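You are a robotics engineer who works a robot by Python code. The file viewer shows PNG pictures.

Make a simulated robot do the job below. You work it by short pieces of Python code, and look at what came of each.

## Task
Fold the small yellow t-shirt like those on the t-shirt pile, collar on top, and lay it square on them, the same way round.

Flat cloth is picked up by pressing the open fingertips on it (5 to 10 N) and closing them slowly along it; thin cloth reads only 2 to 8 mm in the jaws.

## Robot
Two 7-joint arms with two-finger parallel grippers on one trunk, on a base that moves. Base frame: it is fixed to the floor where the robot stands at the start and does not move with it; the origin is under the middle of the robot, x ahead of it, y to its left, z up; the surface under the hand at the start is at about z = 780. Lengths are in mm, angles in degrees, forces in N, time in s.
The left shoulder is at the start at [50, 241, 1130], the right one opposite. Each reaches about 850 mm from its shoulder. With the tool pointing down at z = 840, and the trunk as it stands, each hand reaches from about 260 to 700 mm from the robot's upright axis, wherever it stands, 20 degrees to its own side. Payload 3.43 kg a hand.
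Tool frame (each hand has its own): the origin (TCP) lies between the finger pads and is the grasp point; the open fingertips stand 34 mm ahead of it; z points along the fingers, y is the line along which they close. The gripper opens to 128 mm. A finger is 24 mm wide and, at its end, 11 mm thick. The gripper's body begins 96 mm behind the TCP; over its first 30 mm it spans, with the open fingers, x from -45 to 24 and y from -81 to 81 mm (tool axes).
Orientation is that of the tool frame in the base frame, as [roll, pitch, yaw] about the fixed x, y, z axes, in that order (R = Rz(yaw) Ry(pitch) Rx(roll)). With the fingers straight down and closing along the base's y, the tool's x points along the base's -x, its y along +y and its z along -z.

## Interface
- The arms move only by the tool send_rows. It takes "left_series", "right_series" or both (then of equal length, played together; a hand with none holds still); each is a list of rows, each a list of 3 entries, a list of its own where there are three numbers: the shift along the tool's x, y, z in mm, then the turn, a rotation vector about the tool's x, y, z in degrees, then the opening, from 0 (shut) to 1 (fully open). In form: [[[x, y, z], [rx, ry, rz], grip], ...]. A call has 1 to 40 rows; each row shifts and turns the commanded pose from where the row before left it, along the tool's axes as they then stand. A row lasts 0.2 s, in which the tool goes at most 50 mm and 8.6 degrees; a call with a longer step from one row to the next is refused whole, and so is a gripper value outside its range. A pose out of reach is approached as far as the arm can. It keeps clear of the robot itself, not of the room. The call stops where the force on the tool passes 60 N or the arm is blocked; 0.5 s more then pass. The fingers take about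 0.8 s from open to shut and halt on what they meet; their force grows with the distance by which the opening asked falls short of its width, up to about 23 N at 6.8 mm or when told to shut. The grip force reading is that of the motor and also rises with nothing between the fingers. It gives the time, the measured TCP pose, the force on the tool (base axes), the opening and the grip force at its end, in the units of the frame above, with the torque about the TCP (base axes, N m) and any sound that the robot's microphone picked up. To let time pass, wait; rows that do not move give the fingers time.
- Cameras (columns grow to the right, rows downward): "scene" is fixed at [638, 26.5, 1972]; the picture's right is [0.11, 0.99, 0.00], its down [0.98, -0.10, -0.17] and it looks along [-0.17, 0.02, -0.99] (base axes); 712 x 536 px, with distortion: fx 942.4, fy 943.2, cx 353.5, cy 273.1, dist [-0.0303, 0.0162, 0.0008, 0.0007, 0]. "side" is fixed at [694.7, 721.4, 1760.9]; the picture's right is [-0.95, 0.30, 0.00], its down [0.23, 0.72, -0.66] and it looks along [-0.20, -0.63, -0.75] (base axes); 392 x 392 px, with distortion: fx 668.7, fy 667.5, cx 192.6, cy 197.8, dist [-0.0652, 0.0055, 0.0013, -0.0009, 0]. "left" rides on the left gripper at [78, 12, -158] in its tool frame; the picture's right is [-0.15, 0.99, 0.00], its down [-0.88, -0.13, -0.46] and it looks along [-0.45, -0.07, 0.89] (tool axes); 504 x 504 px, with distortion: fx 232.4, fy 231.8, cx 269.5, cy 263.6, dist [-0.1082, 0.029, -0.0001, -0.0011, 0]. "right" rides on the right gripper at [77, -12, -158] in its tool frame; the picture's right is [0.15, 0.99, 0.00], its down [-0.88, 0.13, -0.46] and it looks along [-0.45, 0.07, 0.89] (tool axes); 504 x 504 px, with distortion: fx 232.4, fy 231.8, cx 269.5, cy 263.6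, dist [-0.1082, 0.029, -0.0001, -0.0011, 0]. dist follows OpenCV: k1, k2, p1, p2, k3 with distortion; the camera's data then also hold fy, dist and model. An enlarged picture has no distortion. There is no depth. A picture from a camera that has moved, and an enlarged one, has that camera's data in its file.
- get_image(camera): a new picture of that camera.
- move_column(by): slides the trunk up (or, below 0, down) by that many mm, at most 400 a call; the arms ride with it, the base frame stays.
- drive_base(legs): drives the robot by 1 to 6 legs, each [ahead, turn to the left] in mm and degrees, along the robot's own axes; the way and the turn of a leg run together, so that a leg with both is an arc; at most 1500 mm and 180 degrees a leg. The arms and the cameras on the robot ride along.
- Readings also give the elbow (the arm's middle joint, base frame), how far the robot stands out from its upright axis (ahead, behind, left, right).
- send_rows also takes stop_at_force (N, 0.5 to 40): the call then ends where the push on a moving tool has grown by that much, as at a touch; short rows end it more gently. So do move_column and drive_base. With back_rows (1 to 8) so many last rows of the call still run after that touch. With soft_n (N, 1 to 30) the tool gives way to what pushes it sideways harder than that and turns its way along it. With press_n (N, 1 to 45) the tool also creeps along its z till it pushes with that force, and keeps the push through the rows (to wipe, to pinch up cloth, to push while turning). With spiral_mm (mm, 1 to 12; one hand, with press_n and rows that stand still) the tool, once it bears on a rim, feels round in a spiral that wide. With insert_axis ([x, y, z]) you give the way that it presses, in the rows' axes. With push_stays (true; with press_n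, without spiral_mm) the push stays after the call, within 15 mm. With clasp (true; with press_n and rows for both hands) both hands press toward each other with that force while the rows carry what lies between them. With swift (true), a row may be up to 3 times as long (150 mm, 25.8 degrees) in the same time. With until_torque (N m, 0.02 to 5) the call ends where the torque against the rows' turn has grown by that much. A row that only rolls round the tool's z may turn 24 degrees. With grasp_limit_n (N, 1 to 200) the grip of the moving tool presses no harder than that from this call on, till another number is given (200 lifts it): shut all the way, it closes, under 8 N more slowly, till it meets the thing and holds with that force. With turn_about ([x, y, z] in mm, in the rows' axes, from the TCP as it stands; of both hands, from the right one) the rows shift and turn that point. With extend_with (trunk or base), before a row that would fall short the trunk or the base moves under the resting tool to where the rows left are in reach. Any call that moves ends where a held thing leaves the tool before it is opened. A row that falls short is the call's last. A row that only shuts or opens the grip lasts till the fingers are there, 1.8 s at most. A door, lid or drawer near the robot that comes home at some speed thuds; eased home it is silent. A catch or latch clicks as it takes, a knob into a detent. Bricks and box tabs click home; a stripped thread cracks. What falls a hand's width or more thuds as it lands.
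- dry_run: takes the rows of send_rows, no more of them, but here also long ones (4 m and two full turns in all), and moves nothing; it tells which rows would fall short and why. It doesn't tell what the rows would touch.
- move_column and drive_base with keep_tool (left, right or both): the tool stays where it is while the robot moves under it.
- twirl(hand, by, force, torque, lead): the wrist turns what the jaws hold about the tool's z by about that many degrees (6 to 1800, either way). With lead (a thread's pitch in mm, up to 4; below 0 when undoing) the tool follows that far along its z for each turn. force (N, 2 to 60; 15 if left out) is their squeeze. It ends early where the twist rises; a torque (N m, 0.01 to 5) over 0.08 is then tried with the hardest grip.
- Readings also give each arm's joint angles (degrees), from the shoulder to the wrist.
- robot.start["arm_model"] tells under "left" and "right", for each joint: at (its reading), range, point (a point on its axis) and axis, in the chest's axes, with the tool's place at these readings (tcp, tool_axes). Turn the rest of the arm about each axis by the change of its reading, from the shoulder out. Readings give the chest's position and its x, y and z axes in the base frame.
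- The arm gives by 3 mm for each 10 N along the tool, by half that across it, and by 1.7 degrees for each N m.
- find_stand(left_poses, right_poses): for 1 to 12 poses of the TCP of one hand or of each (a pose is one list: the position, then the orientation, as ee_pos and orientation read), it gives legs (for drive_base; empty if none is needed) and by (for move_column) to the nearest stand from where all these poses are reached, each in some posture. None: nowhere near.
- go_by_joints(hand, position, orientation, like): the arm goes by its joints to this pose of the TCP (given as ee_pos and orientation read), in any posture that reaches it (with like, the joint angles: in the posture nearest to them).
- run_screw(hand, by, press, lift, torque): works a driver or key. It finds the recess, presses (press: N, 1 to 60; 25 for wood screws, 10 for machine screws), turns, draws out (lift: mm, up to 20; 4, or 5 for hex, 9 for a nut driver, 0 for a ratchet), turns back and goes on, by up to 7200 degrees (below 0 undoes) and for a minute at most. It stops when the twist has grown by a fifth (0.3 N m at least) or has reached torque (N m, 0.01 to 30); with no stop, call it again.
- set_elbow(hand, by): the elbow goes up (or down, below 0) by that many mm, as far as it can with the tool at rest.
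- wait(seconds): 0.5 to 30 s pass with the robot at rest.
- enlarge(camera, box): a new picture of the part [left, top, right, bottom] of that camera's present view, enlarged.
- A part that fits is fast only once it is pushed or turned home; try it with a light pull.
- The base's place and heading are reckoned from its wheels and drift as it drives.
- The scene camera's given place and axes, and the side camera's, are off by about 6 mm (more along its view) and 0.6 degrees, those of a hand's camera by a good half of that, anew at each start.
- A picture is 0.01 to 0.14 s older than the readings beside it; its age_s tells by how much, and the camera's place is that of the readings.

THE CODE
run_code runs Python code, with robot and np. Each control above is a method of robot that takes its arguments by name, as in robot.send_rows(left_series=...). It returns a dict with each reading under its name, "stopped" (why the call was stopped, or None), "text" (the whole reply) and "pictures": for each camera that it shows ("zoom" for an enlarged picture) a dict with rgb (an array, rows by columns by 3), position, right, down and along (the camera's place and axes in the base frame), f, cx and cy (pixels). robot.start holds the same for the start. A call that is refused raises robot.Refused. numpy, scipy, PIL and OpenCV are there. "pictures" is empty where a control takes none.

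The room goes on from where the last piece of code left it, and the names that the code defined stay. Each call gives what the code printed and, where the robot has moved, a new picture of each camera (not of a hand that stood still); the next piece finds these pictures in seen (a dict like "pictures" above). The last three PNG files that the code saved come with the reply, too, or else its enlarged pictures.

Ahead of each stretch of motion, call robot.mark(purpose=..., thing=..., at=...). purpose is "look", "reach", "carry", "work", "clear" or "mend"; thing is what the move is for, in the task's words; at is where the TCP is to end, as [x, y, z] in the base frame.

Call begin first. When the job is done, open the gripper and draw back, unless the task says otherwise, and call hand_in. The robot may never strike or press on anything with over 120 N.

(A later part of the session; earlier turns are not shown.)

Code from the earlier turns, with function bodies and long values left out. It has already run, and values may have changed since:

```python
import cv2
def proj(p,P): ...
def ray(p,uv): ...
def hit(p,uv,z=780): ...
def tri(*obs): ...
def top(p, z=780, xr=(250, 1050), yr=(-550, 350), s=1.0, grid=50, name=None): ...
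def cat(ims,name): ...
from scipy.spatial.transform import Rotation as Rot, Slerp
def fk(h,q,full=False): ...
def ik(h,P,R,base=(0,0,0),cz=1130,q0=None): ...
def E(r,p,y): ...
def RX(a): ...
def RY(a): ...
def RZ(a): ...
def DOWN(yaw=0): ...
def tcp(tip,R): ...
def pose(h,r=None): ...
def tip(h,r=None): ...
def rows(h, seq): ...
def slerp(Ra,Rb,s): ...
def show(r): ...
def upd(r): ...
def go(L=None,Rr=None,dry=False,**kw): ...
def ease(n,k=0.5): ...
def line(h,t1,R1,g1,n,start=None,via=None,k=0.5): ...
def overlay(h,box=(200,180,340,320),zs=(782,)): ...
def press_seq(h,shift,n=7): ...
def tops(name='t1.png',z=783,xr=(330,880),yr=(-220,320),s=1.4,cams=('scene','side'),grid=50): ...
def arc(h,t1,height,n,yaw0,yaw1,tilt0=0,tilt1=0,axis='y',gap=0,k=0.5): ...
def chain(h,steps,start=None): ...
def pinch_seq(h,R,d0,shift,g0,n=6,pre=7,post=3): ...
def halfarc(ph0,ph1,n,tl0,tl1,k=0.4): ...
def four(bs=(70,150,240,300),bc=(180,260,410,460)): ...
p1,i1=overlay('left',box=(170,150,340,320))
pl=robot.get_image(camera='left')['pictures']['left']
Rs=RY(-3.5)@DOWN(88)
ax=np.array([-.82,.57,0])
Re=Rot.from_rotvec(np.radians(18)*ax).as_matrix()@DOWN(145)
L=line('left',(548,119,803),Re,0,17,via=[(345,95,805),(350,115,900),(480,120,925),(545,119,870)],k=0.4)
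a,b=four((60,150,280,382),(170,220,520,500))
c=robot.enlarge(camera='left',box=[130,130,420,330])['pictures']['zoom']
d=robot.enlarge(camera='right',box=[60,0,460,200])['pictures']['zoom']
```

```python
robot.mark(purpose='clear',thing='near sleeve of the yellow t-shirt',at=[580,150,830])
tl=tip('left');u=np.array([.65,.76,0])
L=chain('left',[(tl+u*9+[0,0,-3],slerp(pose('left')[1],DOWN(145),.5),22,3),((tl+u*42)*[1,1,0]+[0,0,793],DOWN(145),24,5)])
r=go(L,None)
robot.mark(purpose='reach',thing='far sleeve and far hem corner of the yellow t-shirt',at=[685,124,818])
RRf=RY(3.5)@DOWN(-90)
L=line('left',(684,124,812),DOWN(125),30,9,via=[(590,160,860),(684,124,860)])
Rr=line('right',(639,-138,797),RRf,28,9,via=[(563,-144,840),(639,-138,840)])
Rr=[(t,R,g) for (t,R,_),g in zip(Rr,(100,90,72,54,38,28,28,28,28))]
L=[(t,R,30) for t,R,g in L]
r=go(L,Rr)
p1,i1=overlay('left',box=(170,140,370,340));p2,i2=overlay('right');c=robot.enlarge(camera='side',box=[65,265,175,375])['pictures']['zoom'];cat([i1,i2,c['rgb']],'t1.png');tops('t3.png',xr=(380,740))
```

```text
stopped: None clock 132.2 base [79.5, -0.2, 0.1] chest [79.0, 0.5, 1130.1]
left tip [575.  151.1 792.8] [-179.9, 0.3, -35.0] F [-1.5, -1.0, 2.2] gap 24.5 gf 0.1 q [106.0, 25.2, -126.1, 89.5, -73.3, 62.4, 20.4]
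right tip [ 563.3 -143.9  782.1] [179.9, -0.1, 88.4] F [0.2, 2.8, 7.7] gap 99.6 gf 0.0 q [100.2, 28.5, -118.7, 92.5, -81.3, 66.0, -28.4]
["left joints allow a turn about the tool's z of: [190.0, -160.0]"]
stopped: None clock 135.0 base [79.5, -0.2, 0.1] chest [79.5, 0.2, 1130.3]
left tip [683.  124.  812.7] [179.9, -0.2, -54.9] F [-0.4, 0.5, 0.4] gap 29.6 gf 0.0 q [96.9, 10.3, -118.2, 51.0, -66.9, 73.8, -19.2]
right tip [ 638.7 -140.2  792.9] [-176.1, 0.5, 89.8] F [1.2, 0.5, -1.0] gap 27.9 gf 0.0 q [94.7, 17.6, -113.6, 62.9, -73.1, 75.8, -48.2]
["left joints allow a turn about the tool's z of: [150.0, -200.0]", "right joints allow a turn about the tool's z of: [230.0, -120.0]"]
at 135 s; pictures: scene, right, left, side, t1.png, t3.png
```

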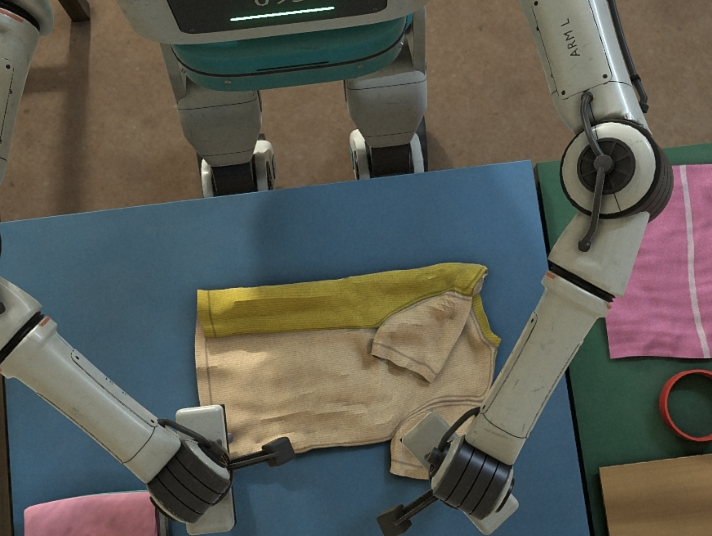

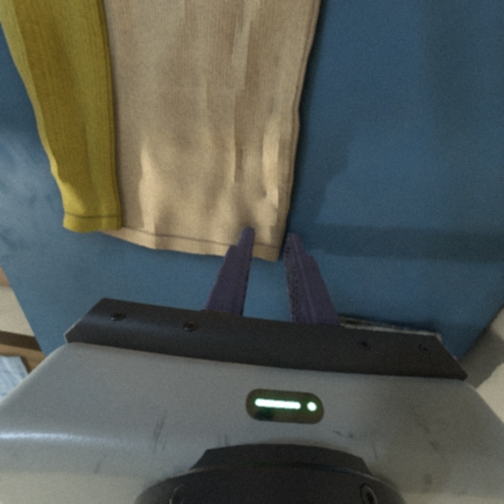

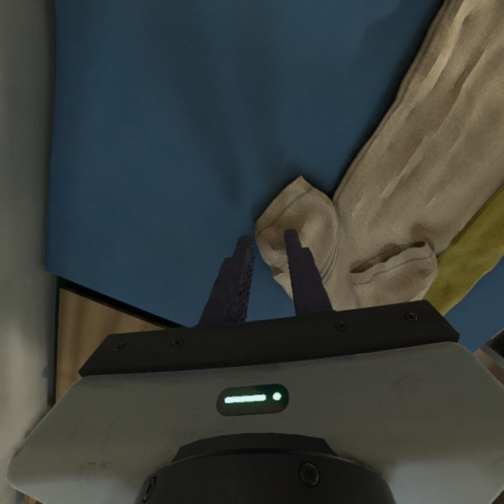

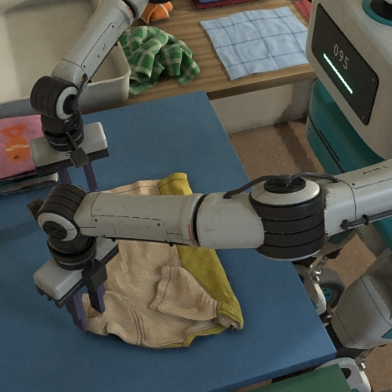

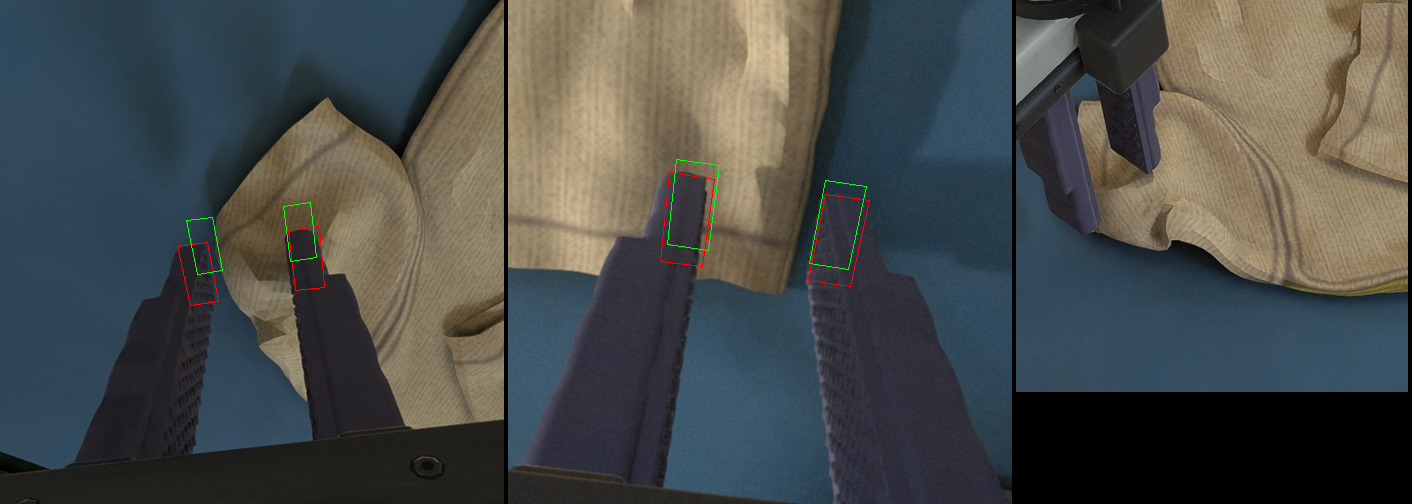

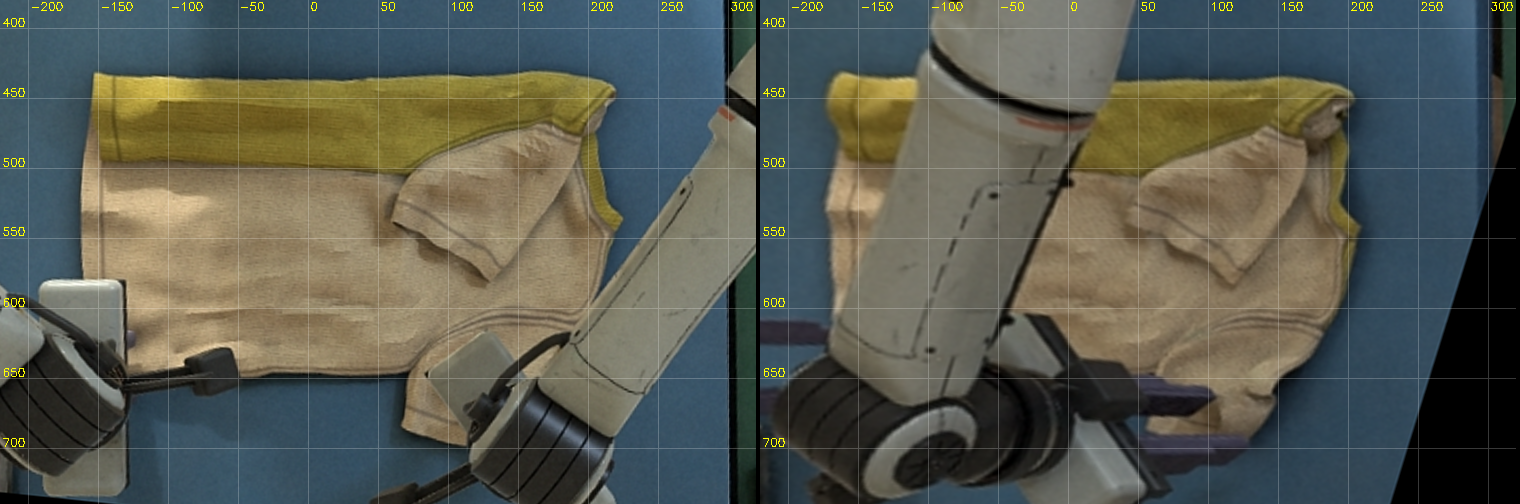

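```python
u=np.array([.82,.57,0]);RLf=Rot.from_rotvec(np.radians(5)*np.array([-.57,.82,0])).as_matrix()@DOWN(125);print(RLf[:,2])
L=chain('left',[((683,125,792),RLf,30,3)]);Rr=chain('right',[((637,-136,789),RRf,28,3)])
r=go(L,Rr)
r=go(pinch_seq('left',RLf,[0,0,-3],-u*3,30,n=6,pre=6,post=3),pinch_seq('right',RRf,[0,0,-3],[-2,0,0],28,n=6,pre=6,post=3),press_n=8)
a=robot.enlarge(camera='left',box=[190,160,350,320])['pictures']['zoom'];b=robot.enlarge(camera='right',box=[190,160,350,320])['pictures']['zoom']
cat([a['rgb'],b['rgb']],'t2.png');tops(xr=(380,740))
```

```text
[-0.07146795 -0.04967894 -0.99620497]
stopped: None clock 136.0 base [79.5, -0.2, 0.1] chest [79.5, 0.2, 1130.3]
left tip [682.9 125.4 791.7] [174.8, -0.2, -54.9] F [-2.2, -0.6, 3.3] gap 29.6 gf 0.0 q [91.8, 7.9, -116.1, 40.5, -63.8, 77.1, -26.8]
right tip [ 637.2 -136.5  789. ] [-176.8, 0.1, 90.3] F [0.8, 0.9, -1.0] gap 27.9 gf 0.0 q [94.5, 17.9, -113.6, 64.3, -73.7, 74.6, -47.7]
["left joints allow a turn about the tool's z of: [140.0, -200.0]", "right joints allow a turn about the tool's z of: [230.0, -120.0]"]
stopped: None clock 145.4 base [79.5, -0.2, 0.1] chest [78.2, 0.4, 1130.3]
left tip [679.5 123.  782.7] [175.5, 0.3, -55.0] F [-1.3, 0.7, 8.1] gap 5.1 gf 4.5 q [91.1, 7.5, -116.6, 41.2, -64.7, 76.1, -25.7]
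right tip [ 634.6 -135.2  781.6] [-176.3, -0.5, 89.8] F [-0.1, 0.3, 8.4] gap 2.7 gf 23.2 q [93.3, 18.0, -113.3, 63.6, -73.6, 74.1, -47.8]
["left joints allow a turn about the tool's z of: [140.0, -200.0]", "right joints allow a turn about the tool's z of: [230.0, -120.0]"]
at 145 s; pictures: scene, right, left, side, t2.png, t1.png
```

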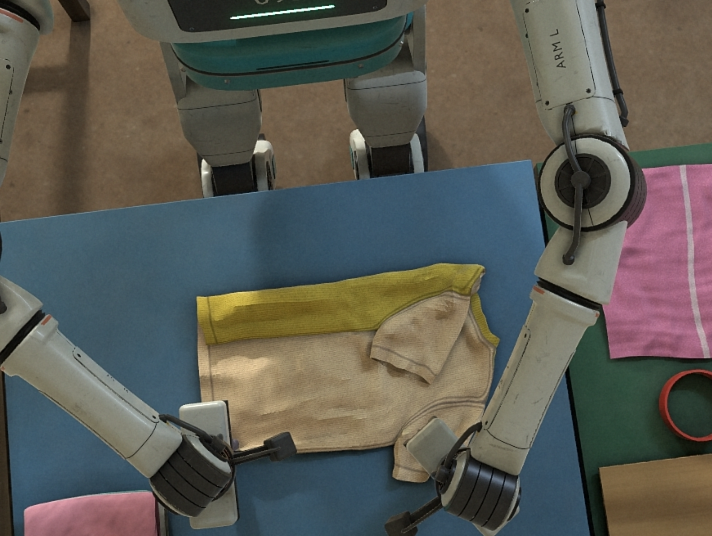

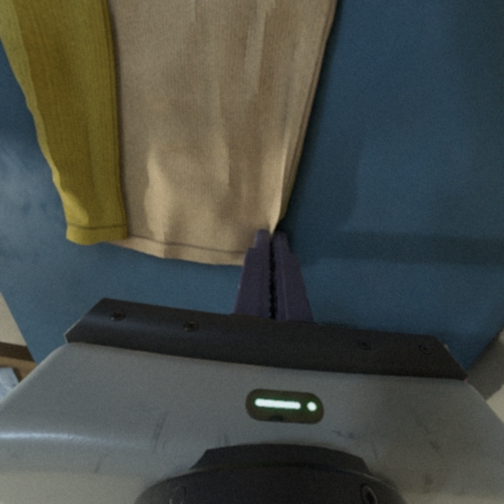

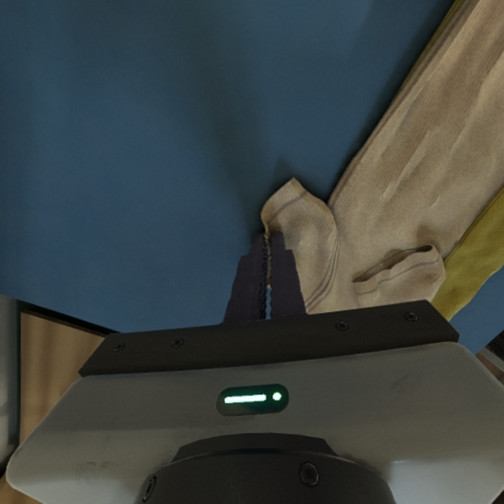

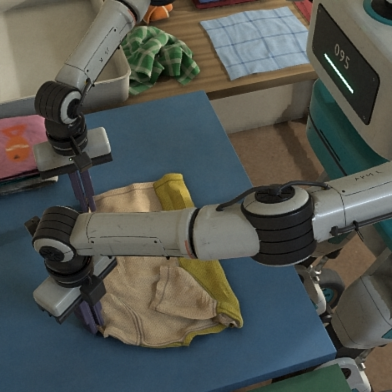

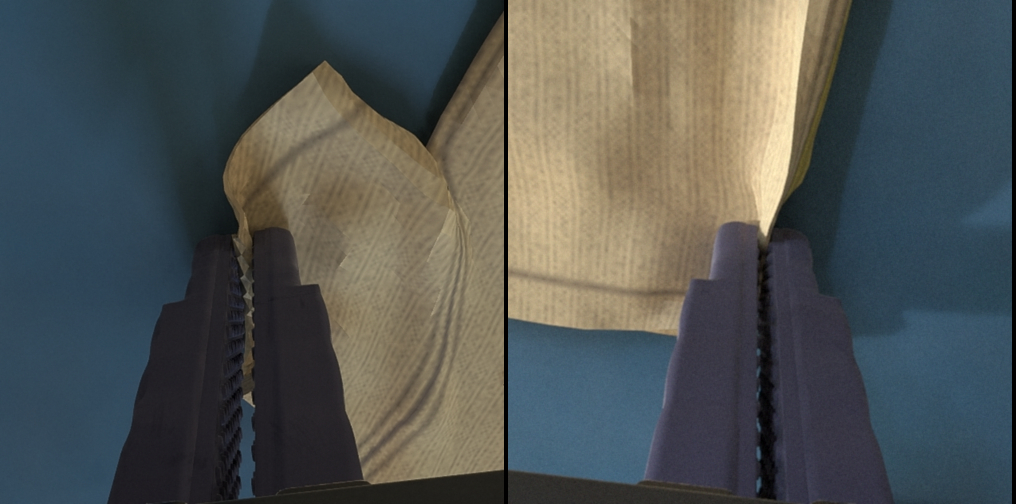

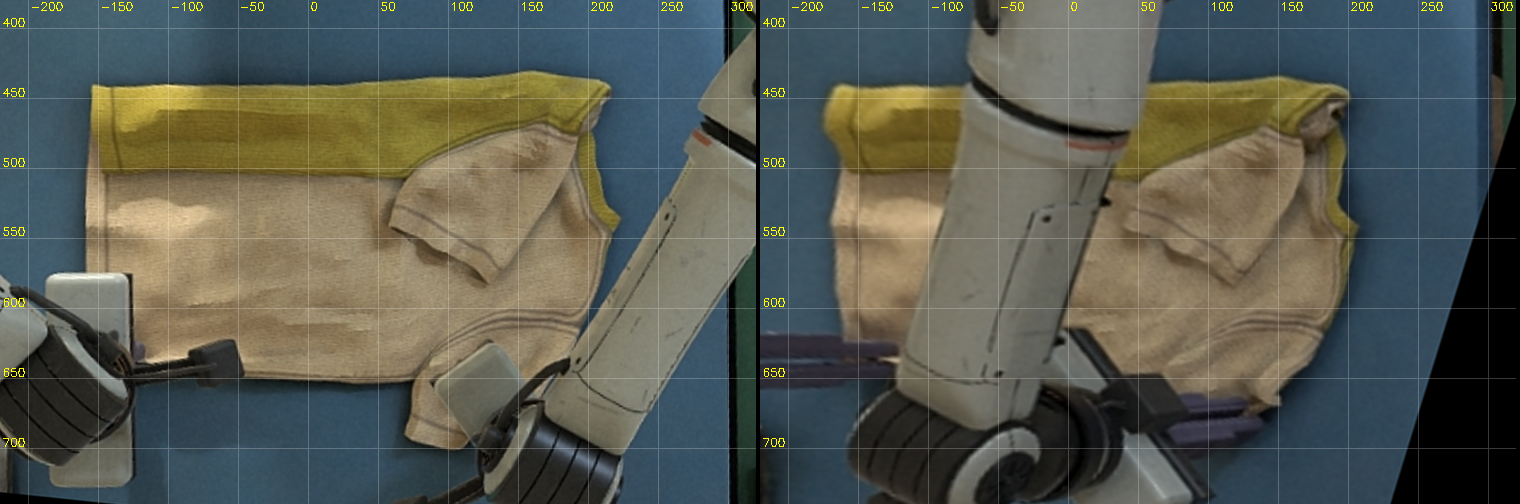

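```python
robot.mark(purpose='work',thing='fold the far side of the yellow t-shirt in',at=[512,123,843])
L=arc('left',(523,123,812),66,14,125,60,4,-18);Rr=arc('right',(579,-135,802),20,14,-90,-90,3.5,-30)
go(L,Rr,dry=True)
r=go(L,Rr)
a,b=four((70,150,280,372),(170,240,520,450));tops('t3.png',xr=(380,700))
c=robot.enlarge(camera='left',box=[150,120,390,360])['pictures']['zoom'];d=robot.enlarge(camera='right',box=[110,60,390,340])['pictures']['zoom'];cat([c['rgb'],d['rgb']],'t2.png')
```

```text
max step [(np.float64(23.7), np.float64(5.4), 14), (np.float64(9.6), np.float64(2.6), 14)]
every row is in reach
stopped: None clock 148.7 base [79.5, -0.2, 0.1] chest [79.5, 0.2, 1130.7]
left tip [523.4 124.2 808.6] [-164.4, 8.6, -119.0] F [-1.2, 1.9, 2.6] gap 3.2 gf 23.1 q [111.4, 29.1, -127.0, 120.2, -106.6, 58.1, -25.4]
right tip [ 578.7 -136.2  796.2] [150.3, 0.3, 89.8] F [0.8, 0.8, 0.7] gap 2.7 gf 22.5 q [103.6, 31.6, -125.7, 118.3, -127.3, 61.4, 11.2]
["left joints allow a turn about the tool's z of: [150.0, -210.0]", "right joints allow a turn about the tool's z of: [210.0, -200.0]"]
at 149 s; pictures: scene, right, left, side, t1.png, t3.png, t2.png
```

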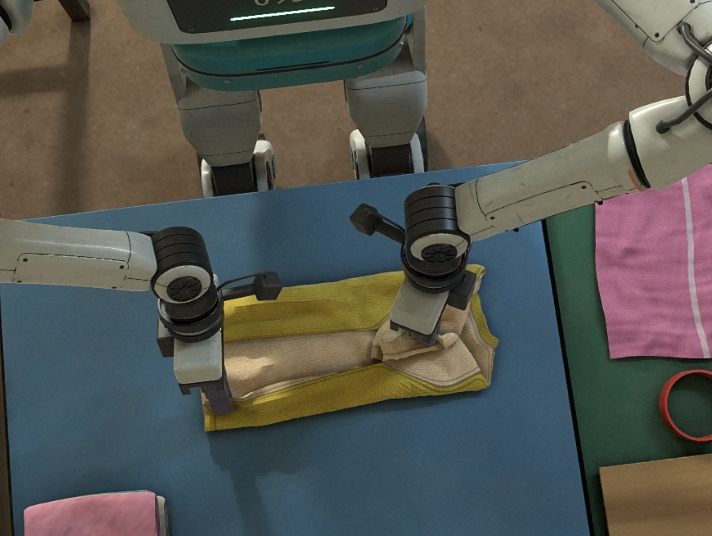

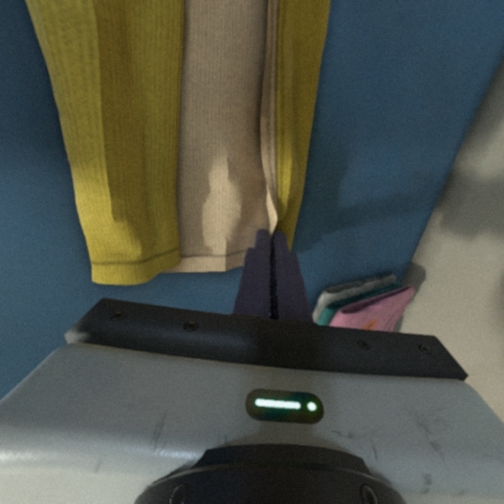

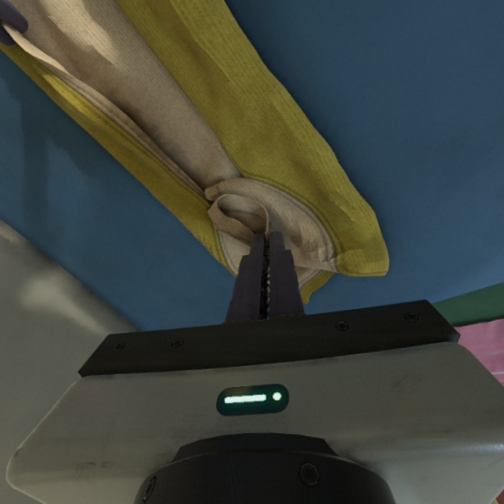

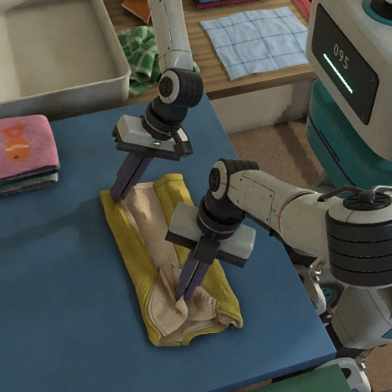

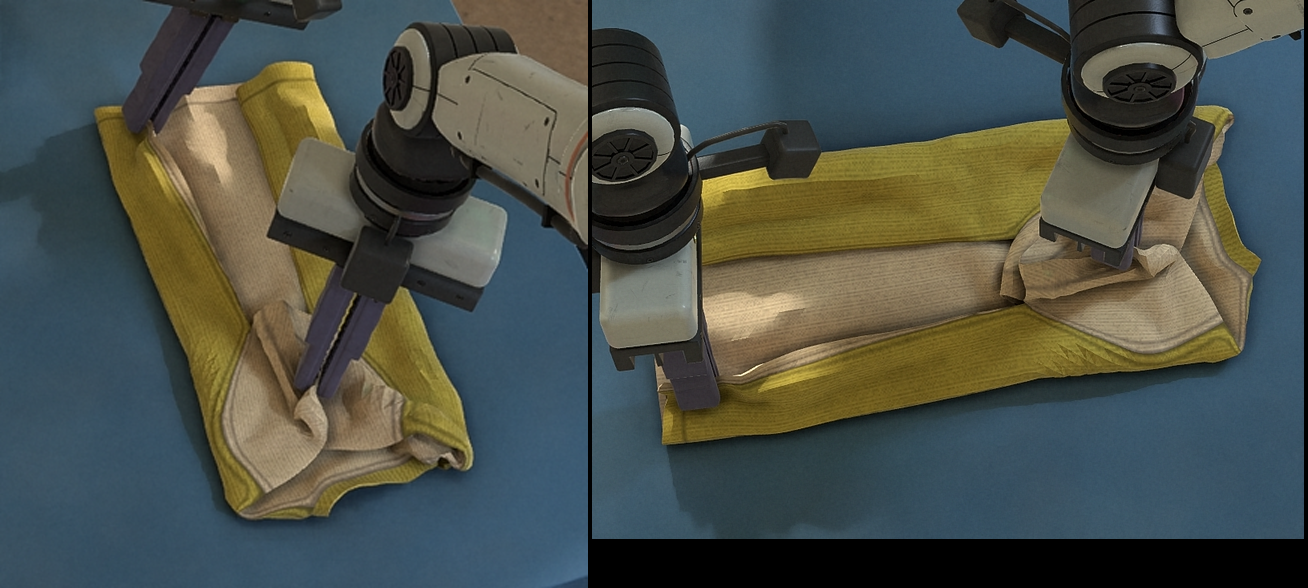

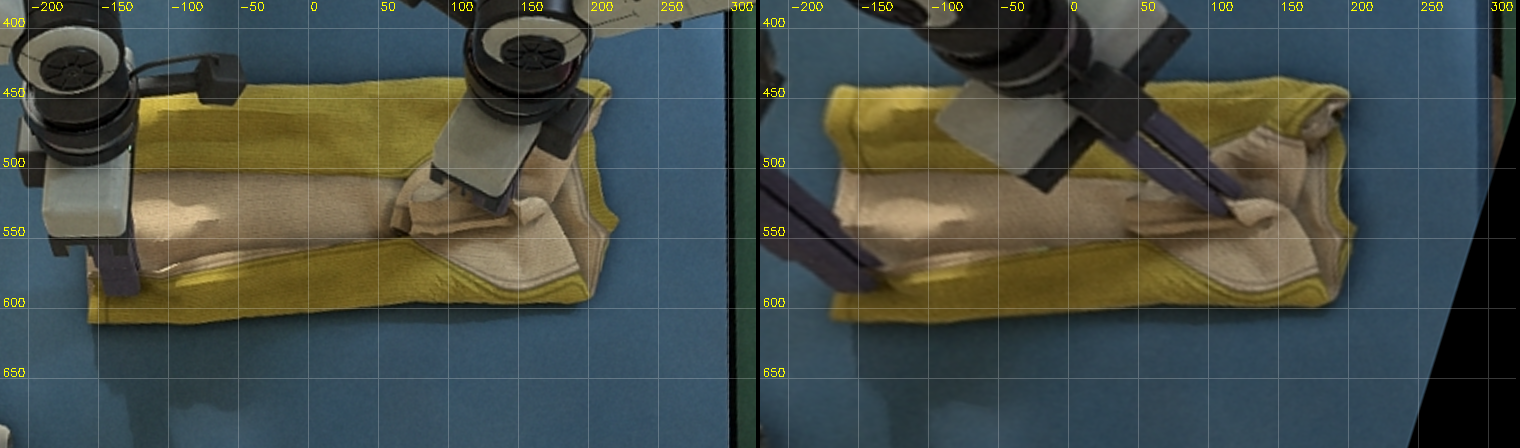

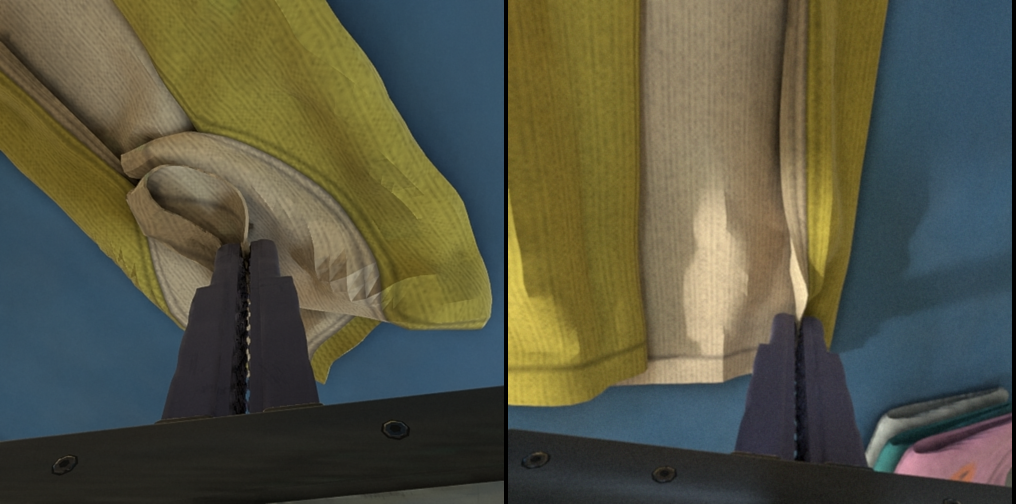

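```python
robot.mark(purpose='work',thing='smooth the far flap and sleeve of the yellow t-shirt flat',at=[487,116,828])
RL=pose('left')[1];RR=pose('right')[1];tl=tip('left');tr=tip('right')
L=chain('left',[(tl+[-5,0,0],RL,0,2),(tl+[-7,0,2],RL,18,3),((584,143,808),DOWN(20),34,8,{'via':[(505,124,875),(590,146,895)],'k':0.4}),((515,126,804),DOWN(20),34,6),((488,119,798),DOWN(20),34,3),((487,119,792),DOWN(20),34,2),((487,110,850),DOWN(15),30,3)])
Rr=chain('right',[((566,-136,795),RR,0,2),((558,-136,794),RY(-15)@DOWN(-90),15,3),((536,-136,790),DOWN(-90),15,4),((536,-136,787),DOWN(-90),15,1),((536,-136,787),DOWN(-90),15,14),((560,-150,845),DOWN(-110),26,3)])
go(L,Rr,dry=True)
r=go(L,Rr)
a,b=four((70,150,280,372),(170,240,520,450));tops('t3.png',xr=(380,700))
c=robot.enlarge(camera='left',box=[130,110,410,330])['pictures']['zoom'];d=robot.enlarge(camera='right',box=[110,20,390,300])['pictures']['zoom'];cat([c['rgb'],d['rgb']],'t2.png')
```

```text
max step [(np.float64(21.3), np.float64(5.4), 27), (np.float64(21.4), np.float64(6.7), 27)]
every row is in reach
stopped: None clock 154.6 base [79.5, -0.2, 0.1] chest [79.6, 0.3, 1130.2]
left tip [486.4 110.4 850.4] [-179.9, 0.1, -164.8] F [-0.8, 2.2, 0.4] gap 28.3 gf 0.0 q [113.1, 28.4, -118.9, 110.7, -76.1, 67.2, -90.5]
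right tip [ 560.  -150.1  844.9] [179.6, -0.3, 69.9] F [0.5, 0.9, -0.6] gap 25.6 gf 0.1 q [108.8, 30.8, -118.5, 96.1, -75.4, 70.2, -11.0]
["left joints allow a turn about the tool's z of: [80.0, -280.0]", "right joints allow a turn about the tool's z of: [190.0, -160.0]"]
at 155 s; pictures: scene, right, left, side, t1.png, t3.png, t2.png
```

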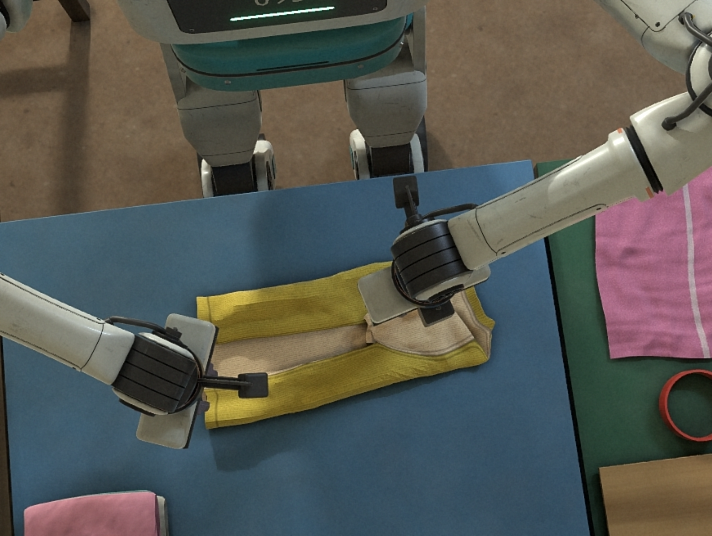

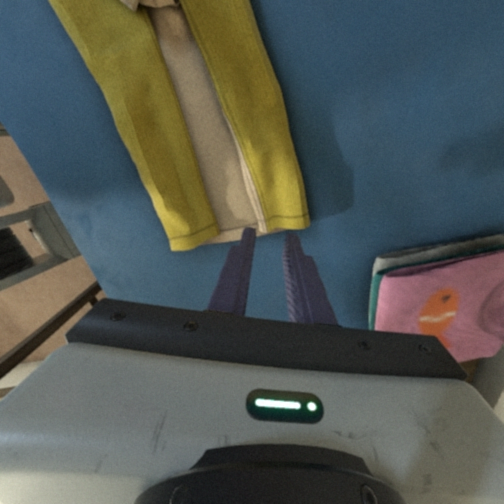

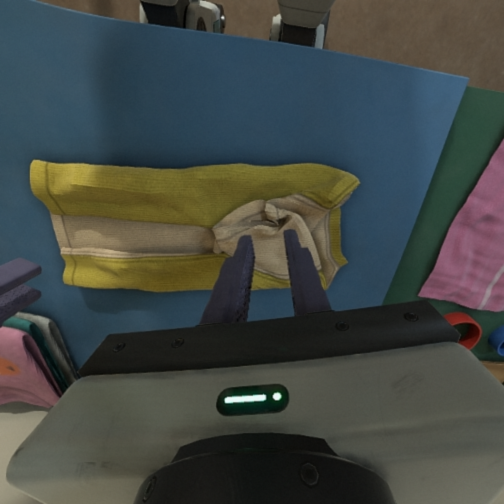

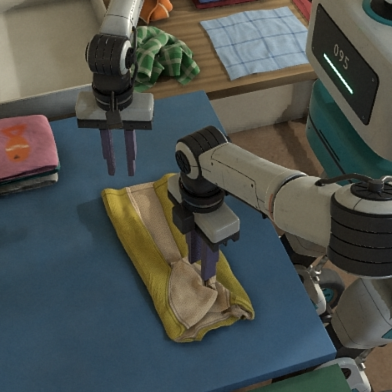

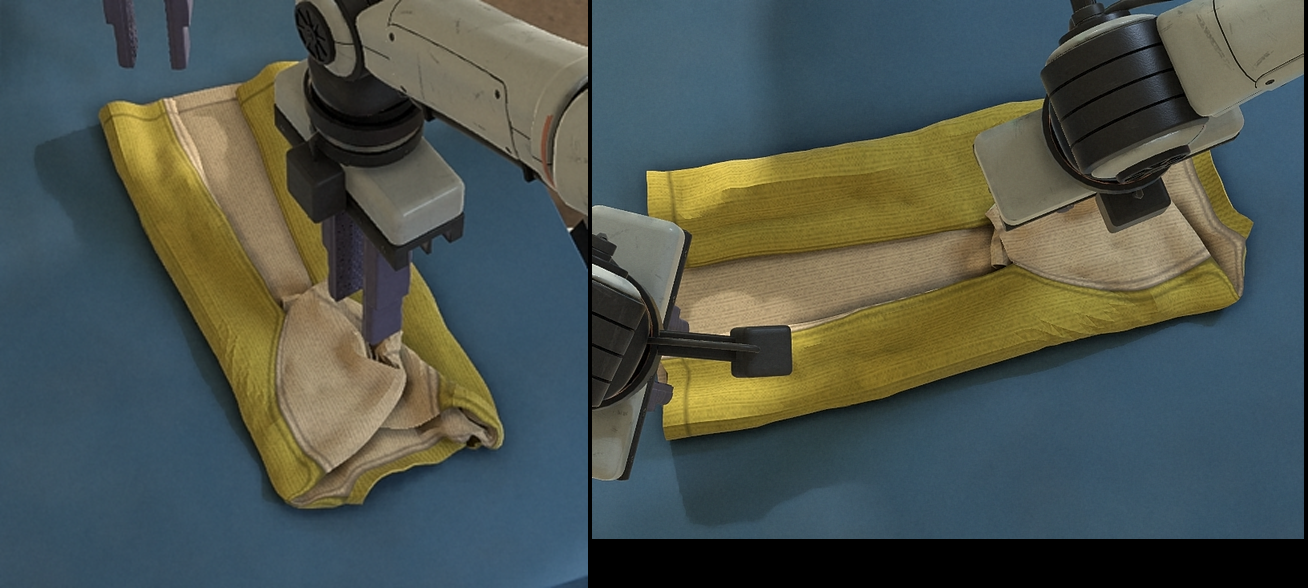

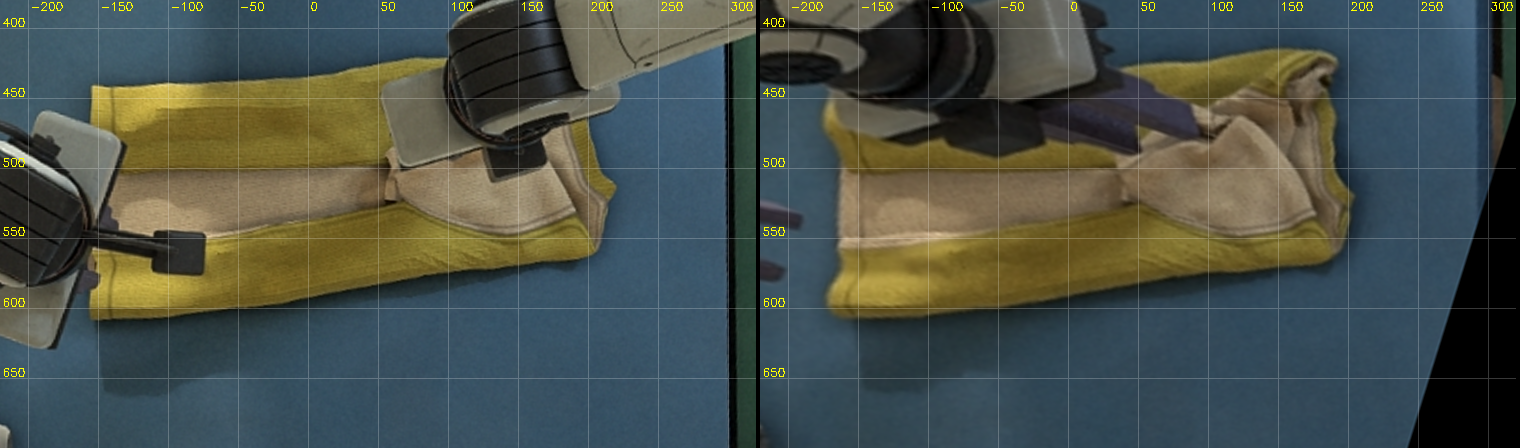

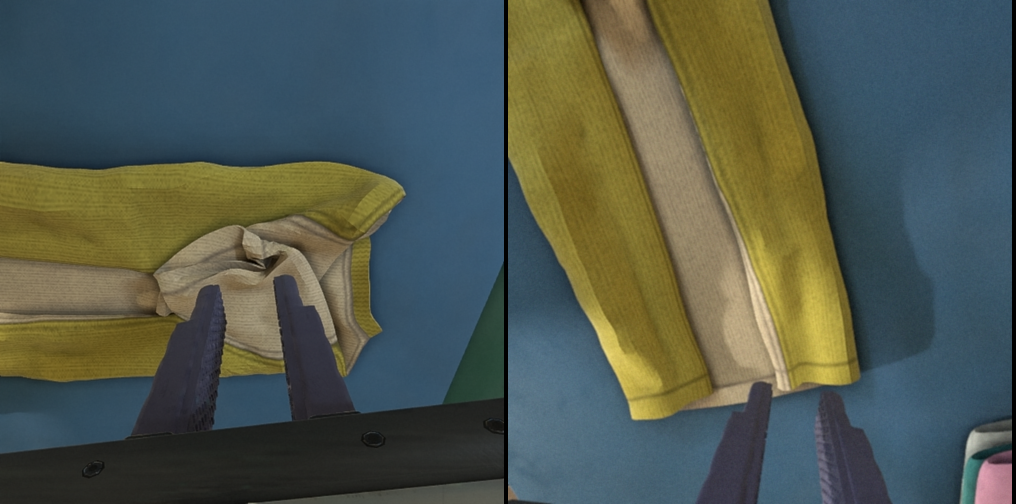

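```python
c=robot.enlarge(camera='left',box=[275,155,375,295])['pictures']['zoom'];d=robot.enlarge(camera='side',box=[165,270,265,355])['pictures']['zoom'];e=robot.enlarge(camera='scene',box=[430,280,520,380])['pictures']['zoom']
cat([c['rgb'],cv2.resize(d['rgb'],None,fx=1.5,fy=1.5,interpolation=cv2.INTER_CUBIC),e['rgb']],'t1.png')
pl=robot.get_image(camera='left')['pictures']['left'];pr=robot.get_image(camera='right')['pictures']['right']
cat([top(pl,785,(390,630),(-180,240),2,25),top(pr,785,(390,630),(-180,240),2,25)],'t2.png')
```

```text
at 155 s; pictures: t1.png, t2.png
```

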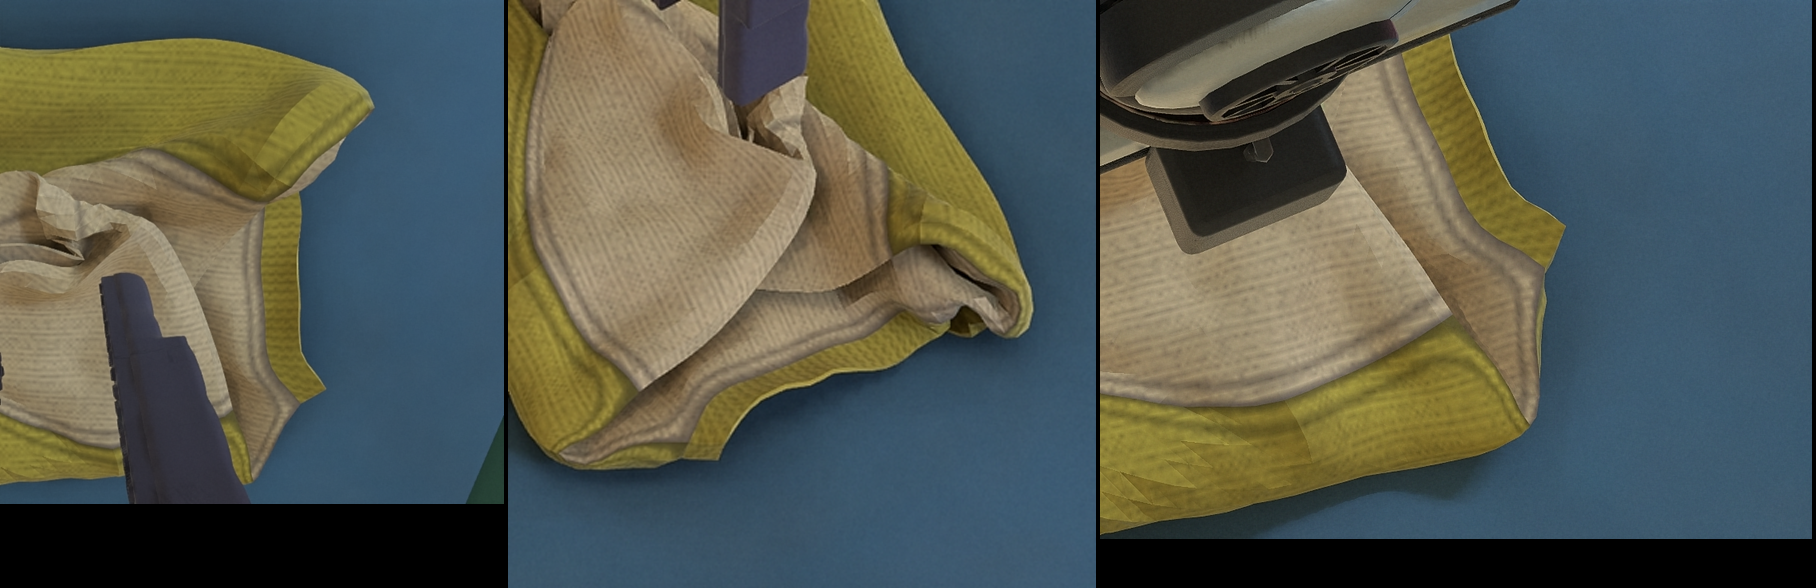

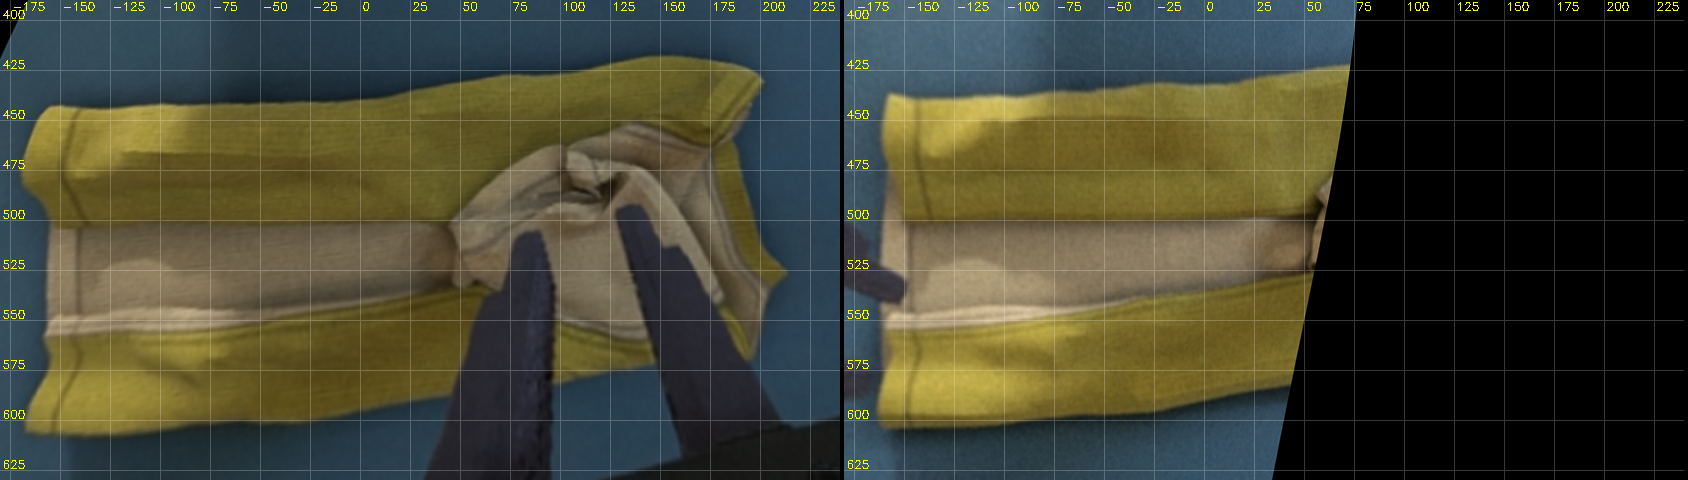

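```python
RLh=RX(6)@RY(-7)@DOWN(0);RRh=RX(6)@RY(7)@DOWN(180)
L=line('left',(456,-147,803),RLh,32,12,via=[(470,0,865),(456,-147,865)]);Rr=line('right',(590,-148,803),RRh,32,12,via=[(595,-152,850)])
L=[(t,R,32) for t,R,g in L];Rr=[(t,R,32) for t,R,g in Rr]
L1=line('left',(456,-147,785),RLh,32,2,start=L[-1]);R1=line('right',(590,-148,785),RRh,32,2,start=Rr[-1])
RLe=RX(-25)@RY(-10)@DOWN(0);RRe=RX(6)@RY(-4)@DOWN(180)
L2=line('left',(441,152,812),RLe,0,16,start=L1[-1],via=[(456,-135,940),(450,0,950),(441,150,940)],k=0.4);R2=line('right',(574,156,812),RRe,0,16,start=R1[-1],via=[(590,-135,940),(583,5,950),(574,154,940)],k=0.4)
print([t.round() for t,_,_ in L2])
go(L+L1+L2,Rr+R1+R2,dry=True)
```

```text
[array([ 456., -144.,  809.]), array([ 456., -137.,  834.]), array([ 455., -126.,  859.]), array([ 455., -109.,  881.]), array([454., -87., 899.]), array([452., -60., 913.]), array([451., -29., 922.]), array([449.,   4., 926.]), array([447.,  37., 924.]), array([446.,  68., 918.]), array([444.,  95., 906.]), array([443., 118., 891.]), array([442., 134., 873.]), array([441., 145., 853.]), array([441., 150., 832.]), array([441., 152., 812.])]
max step [(np.float64(35.4), np.float64(1.9), 30), (np.float64(33.8), np.float64(5.8), 30)]
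left hand would fall short: row 12, 14 (row 12: the arm would meet the robot's body; short by 9.0 mm and 2.0 degrees; another posture of the arm reaches the last pose; with extend_with the robot looks for a place from which the rows are in reach)
at 155 s; pictures: scene, side
```

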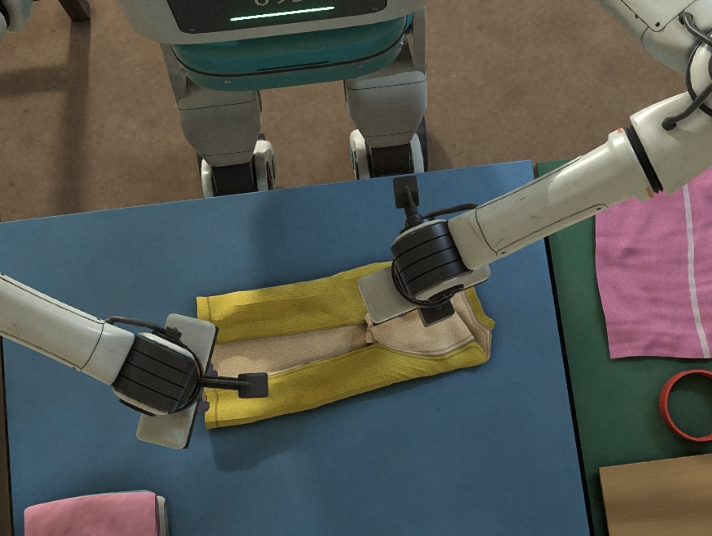

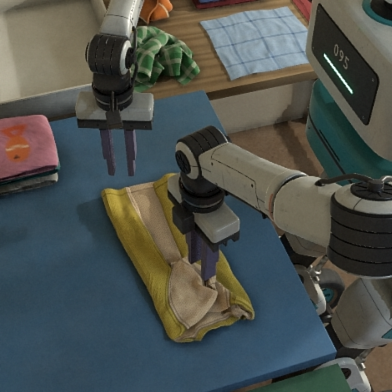

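```python
def plan(lx,ly,ry,yl=-147):
    RLh=RX(lx)@RY(ly)@DOWN(0);RRh=RX(6)@RY(ry)@DOWN(180)
    L=line('left',(456,yl,803),RLh,32,12,via=[(470,0,865),(456,yl,865)]);Rr=line('right',(590,-148,803),RRh,32,12,via=[(595,-152,850)])
    L=[(t,R,32) for t,R,g in L];Rr=[(t,R,32) for t,R,g in Rr]
    L1=line('left',(456,yl,781),RLh,32,2,start=L[-1]);R1=line('right',(590,-148,781),RRh,32,2,start=Rr[-1])
    L2=line('left',(441,152,812),RLe,0,16,start=L1[-1],via=[(456,-135,940),(450,0,950),(441,150,940)],k=0.4);R2=line('right',(574,156,812),RRe,0,16,start=R1[-1],via=[(590,-135,940),(583,5,950),(574,154,940)],k=0.4)
    return L,Rr,L1,R1,L2,R2
for v in ((6,0,12),(4,-2,12),(3,0,12),(0,-4,10),(6,-7,14),(6,4,16)):
    P=plan(*v);print(v);go(P[0]+P[2]+P[4],P[1]+P[3]+P[5],dry=True)
```

```text
(6, 0, 12)
max step [(np.float64(35.3), np.float64(2.0), 30), (np.float64(33.8), np.float64(5.9), 30)]
left hand would fall short: row 11, 12, 13, 14 (row 11: the arm would meet the robot's body; short by 6.0 mm and 1.0 degrees; another posture of the arm reaches the last pose; with extend_with the robot looks for a place from which the rows are in reach)
(4, -2, 12)
max step [(np.float64(35.2), np.float64(1.9), 30), (np.float64(33.8), np.float64(5.9), 30)]
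every row is in reach
(3, 0, 12)
max step [(np.float64(35.2), np.float64(1.9), 30), (np.float64(33.8), np.float64(5.9), 30)]
every row is in reach
(0, -4, 10)
max step [(np.float64(35.1), np.float64(1.6), 30), (np.float64(33.8), np.float64(5.9), 30)]
every row is in reach
(6, -7, 14)
max step [(np.float64(35.4), np.float64(1.9), 30), (np.float64(33.8), np.float64(5.9), 30)]
left hand would fall short: row 12, 13, 14 (row 12: the arm would meet the robot's body; short by 9.0 mm and 2.0 degrees; another posture of the arm reaches the last pose; with extend_with the robot looks for a place from which the rows are in reach)
(6, 4, 16)
max step [(np.float64(35.3), np.float64(2.1), 30), (np.float64(33.8), np.float64(5.9), 30)]
left hand would fall short: row 11, 12, 13, 14 (row 11: the arm would meet the robot's body; short by 9.0 mm and 1.0 degrees; another posture of the arm reaches the last pose; with extend_with the robot looks for a place from which the rows are in reach)
at 155 s; pictures: scene, side
```

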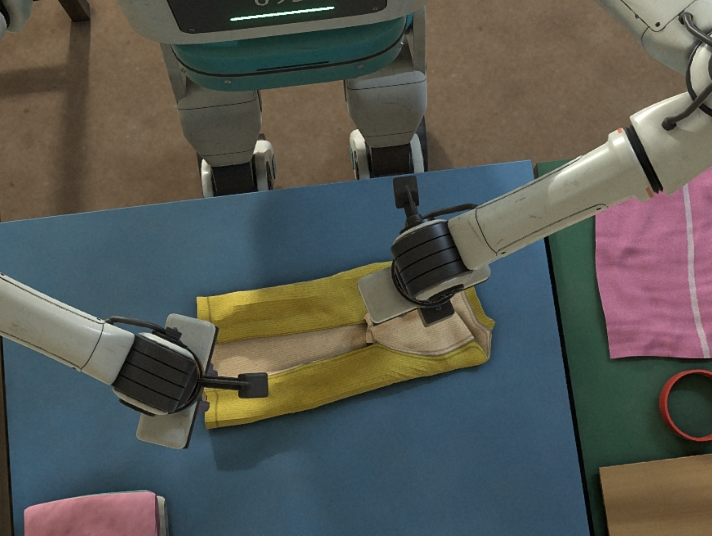

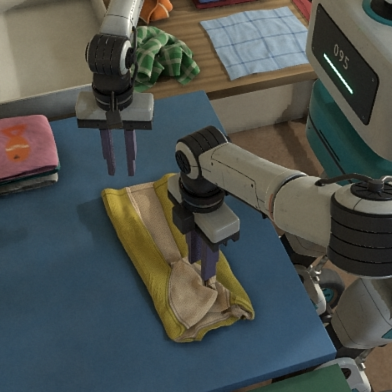

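```python
robot.mark(purpose='reach',thing='hem corners of the yellow t-shirt',at=[456,-147,818])
P=plan(3,-2,9);RLh=RX(3)@RY(-2)@DOWN(0);RRh=RX(6)@RY(9)@DOWN(180)
go(P[0]+P[2]+P[4],P[1]+P[3]+P[5],dry=True)
r=go(P[0],P[1])
p1,i1=overlay('left',box=(190,160,350,320),zs=(785,));p2,i2=overlay('right',box=(190,160,350,320),zs=(785,));c=robot.enlarge(camera='side',box=[85,140,205,240])['pictures']['zoom'];cat([i1,i2,c['rgb']],'t1.png')
```

```text
max step [(np.float64(35.2), np.float64(1.8), 30), (np.float64(33.8), np.float64(5.9), 30)]
every row is in reach
stopped: None clock 158.1 base [79.5, -0.2, 0.1] chest [79.7, 0.3, 1130.0]
left tip [ 455.6 -147.4  802. ] [176.8, 1.9, 179.8] F [-1.5, 0.7, 2.5] gap 32.3 gf 0.1 q [86.1, -16.4, -97.1, 72.1, -93.7, 86.3, -91.2]
right tip [ 590.6 -148.2  802.4] [-173.9, 9.4, 1.0] F [-0.2, 0.8, 0.1] gap 31.5 gf 0.0 q [101.3, 24.1, -122.1, 73.4, -59.6, 70.8, 38.1]
["left joints allow a turn about the tool's z of: [80.0, -260.0]", "right joints allow a turn about the tool's z of: [140.0, -210.0]"]
at 158 s; pictures: scene, right, left, side, t1.png
```

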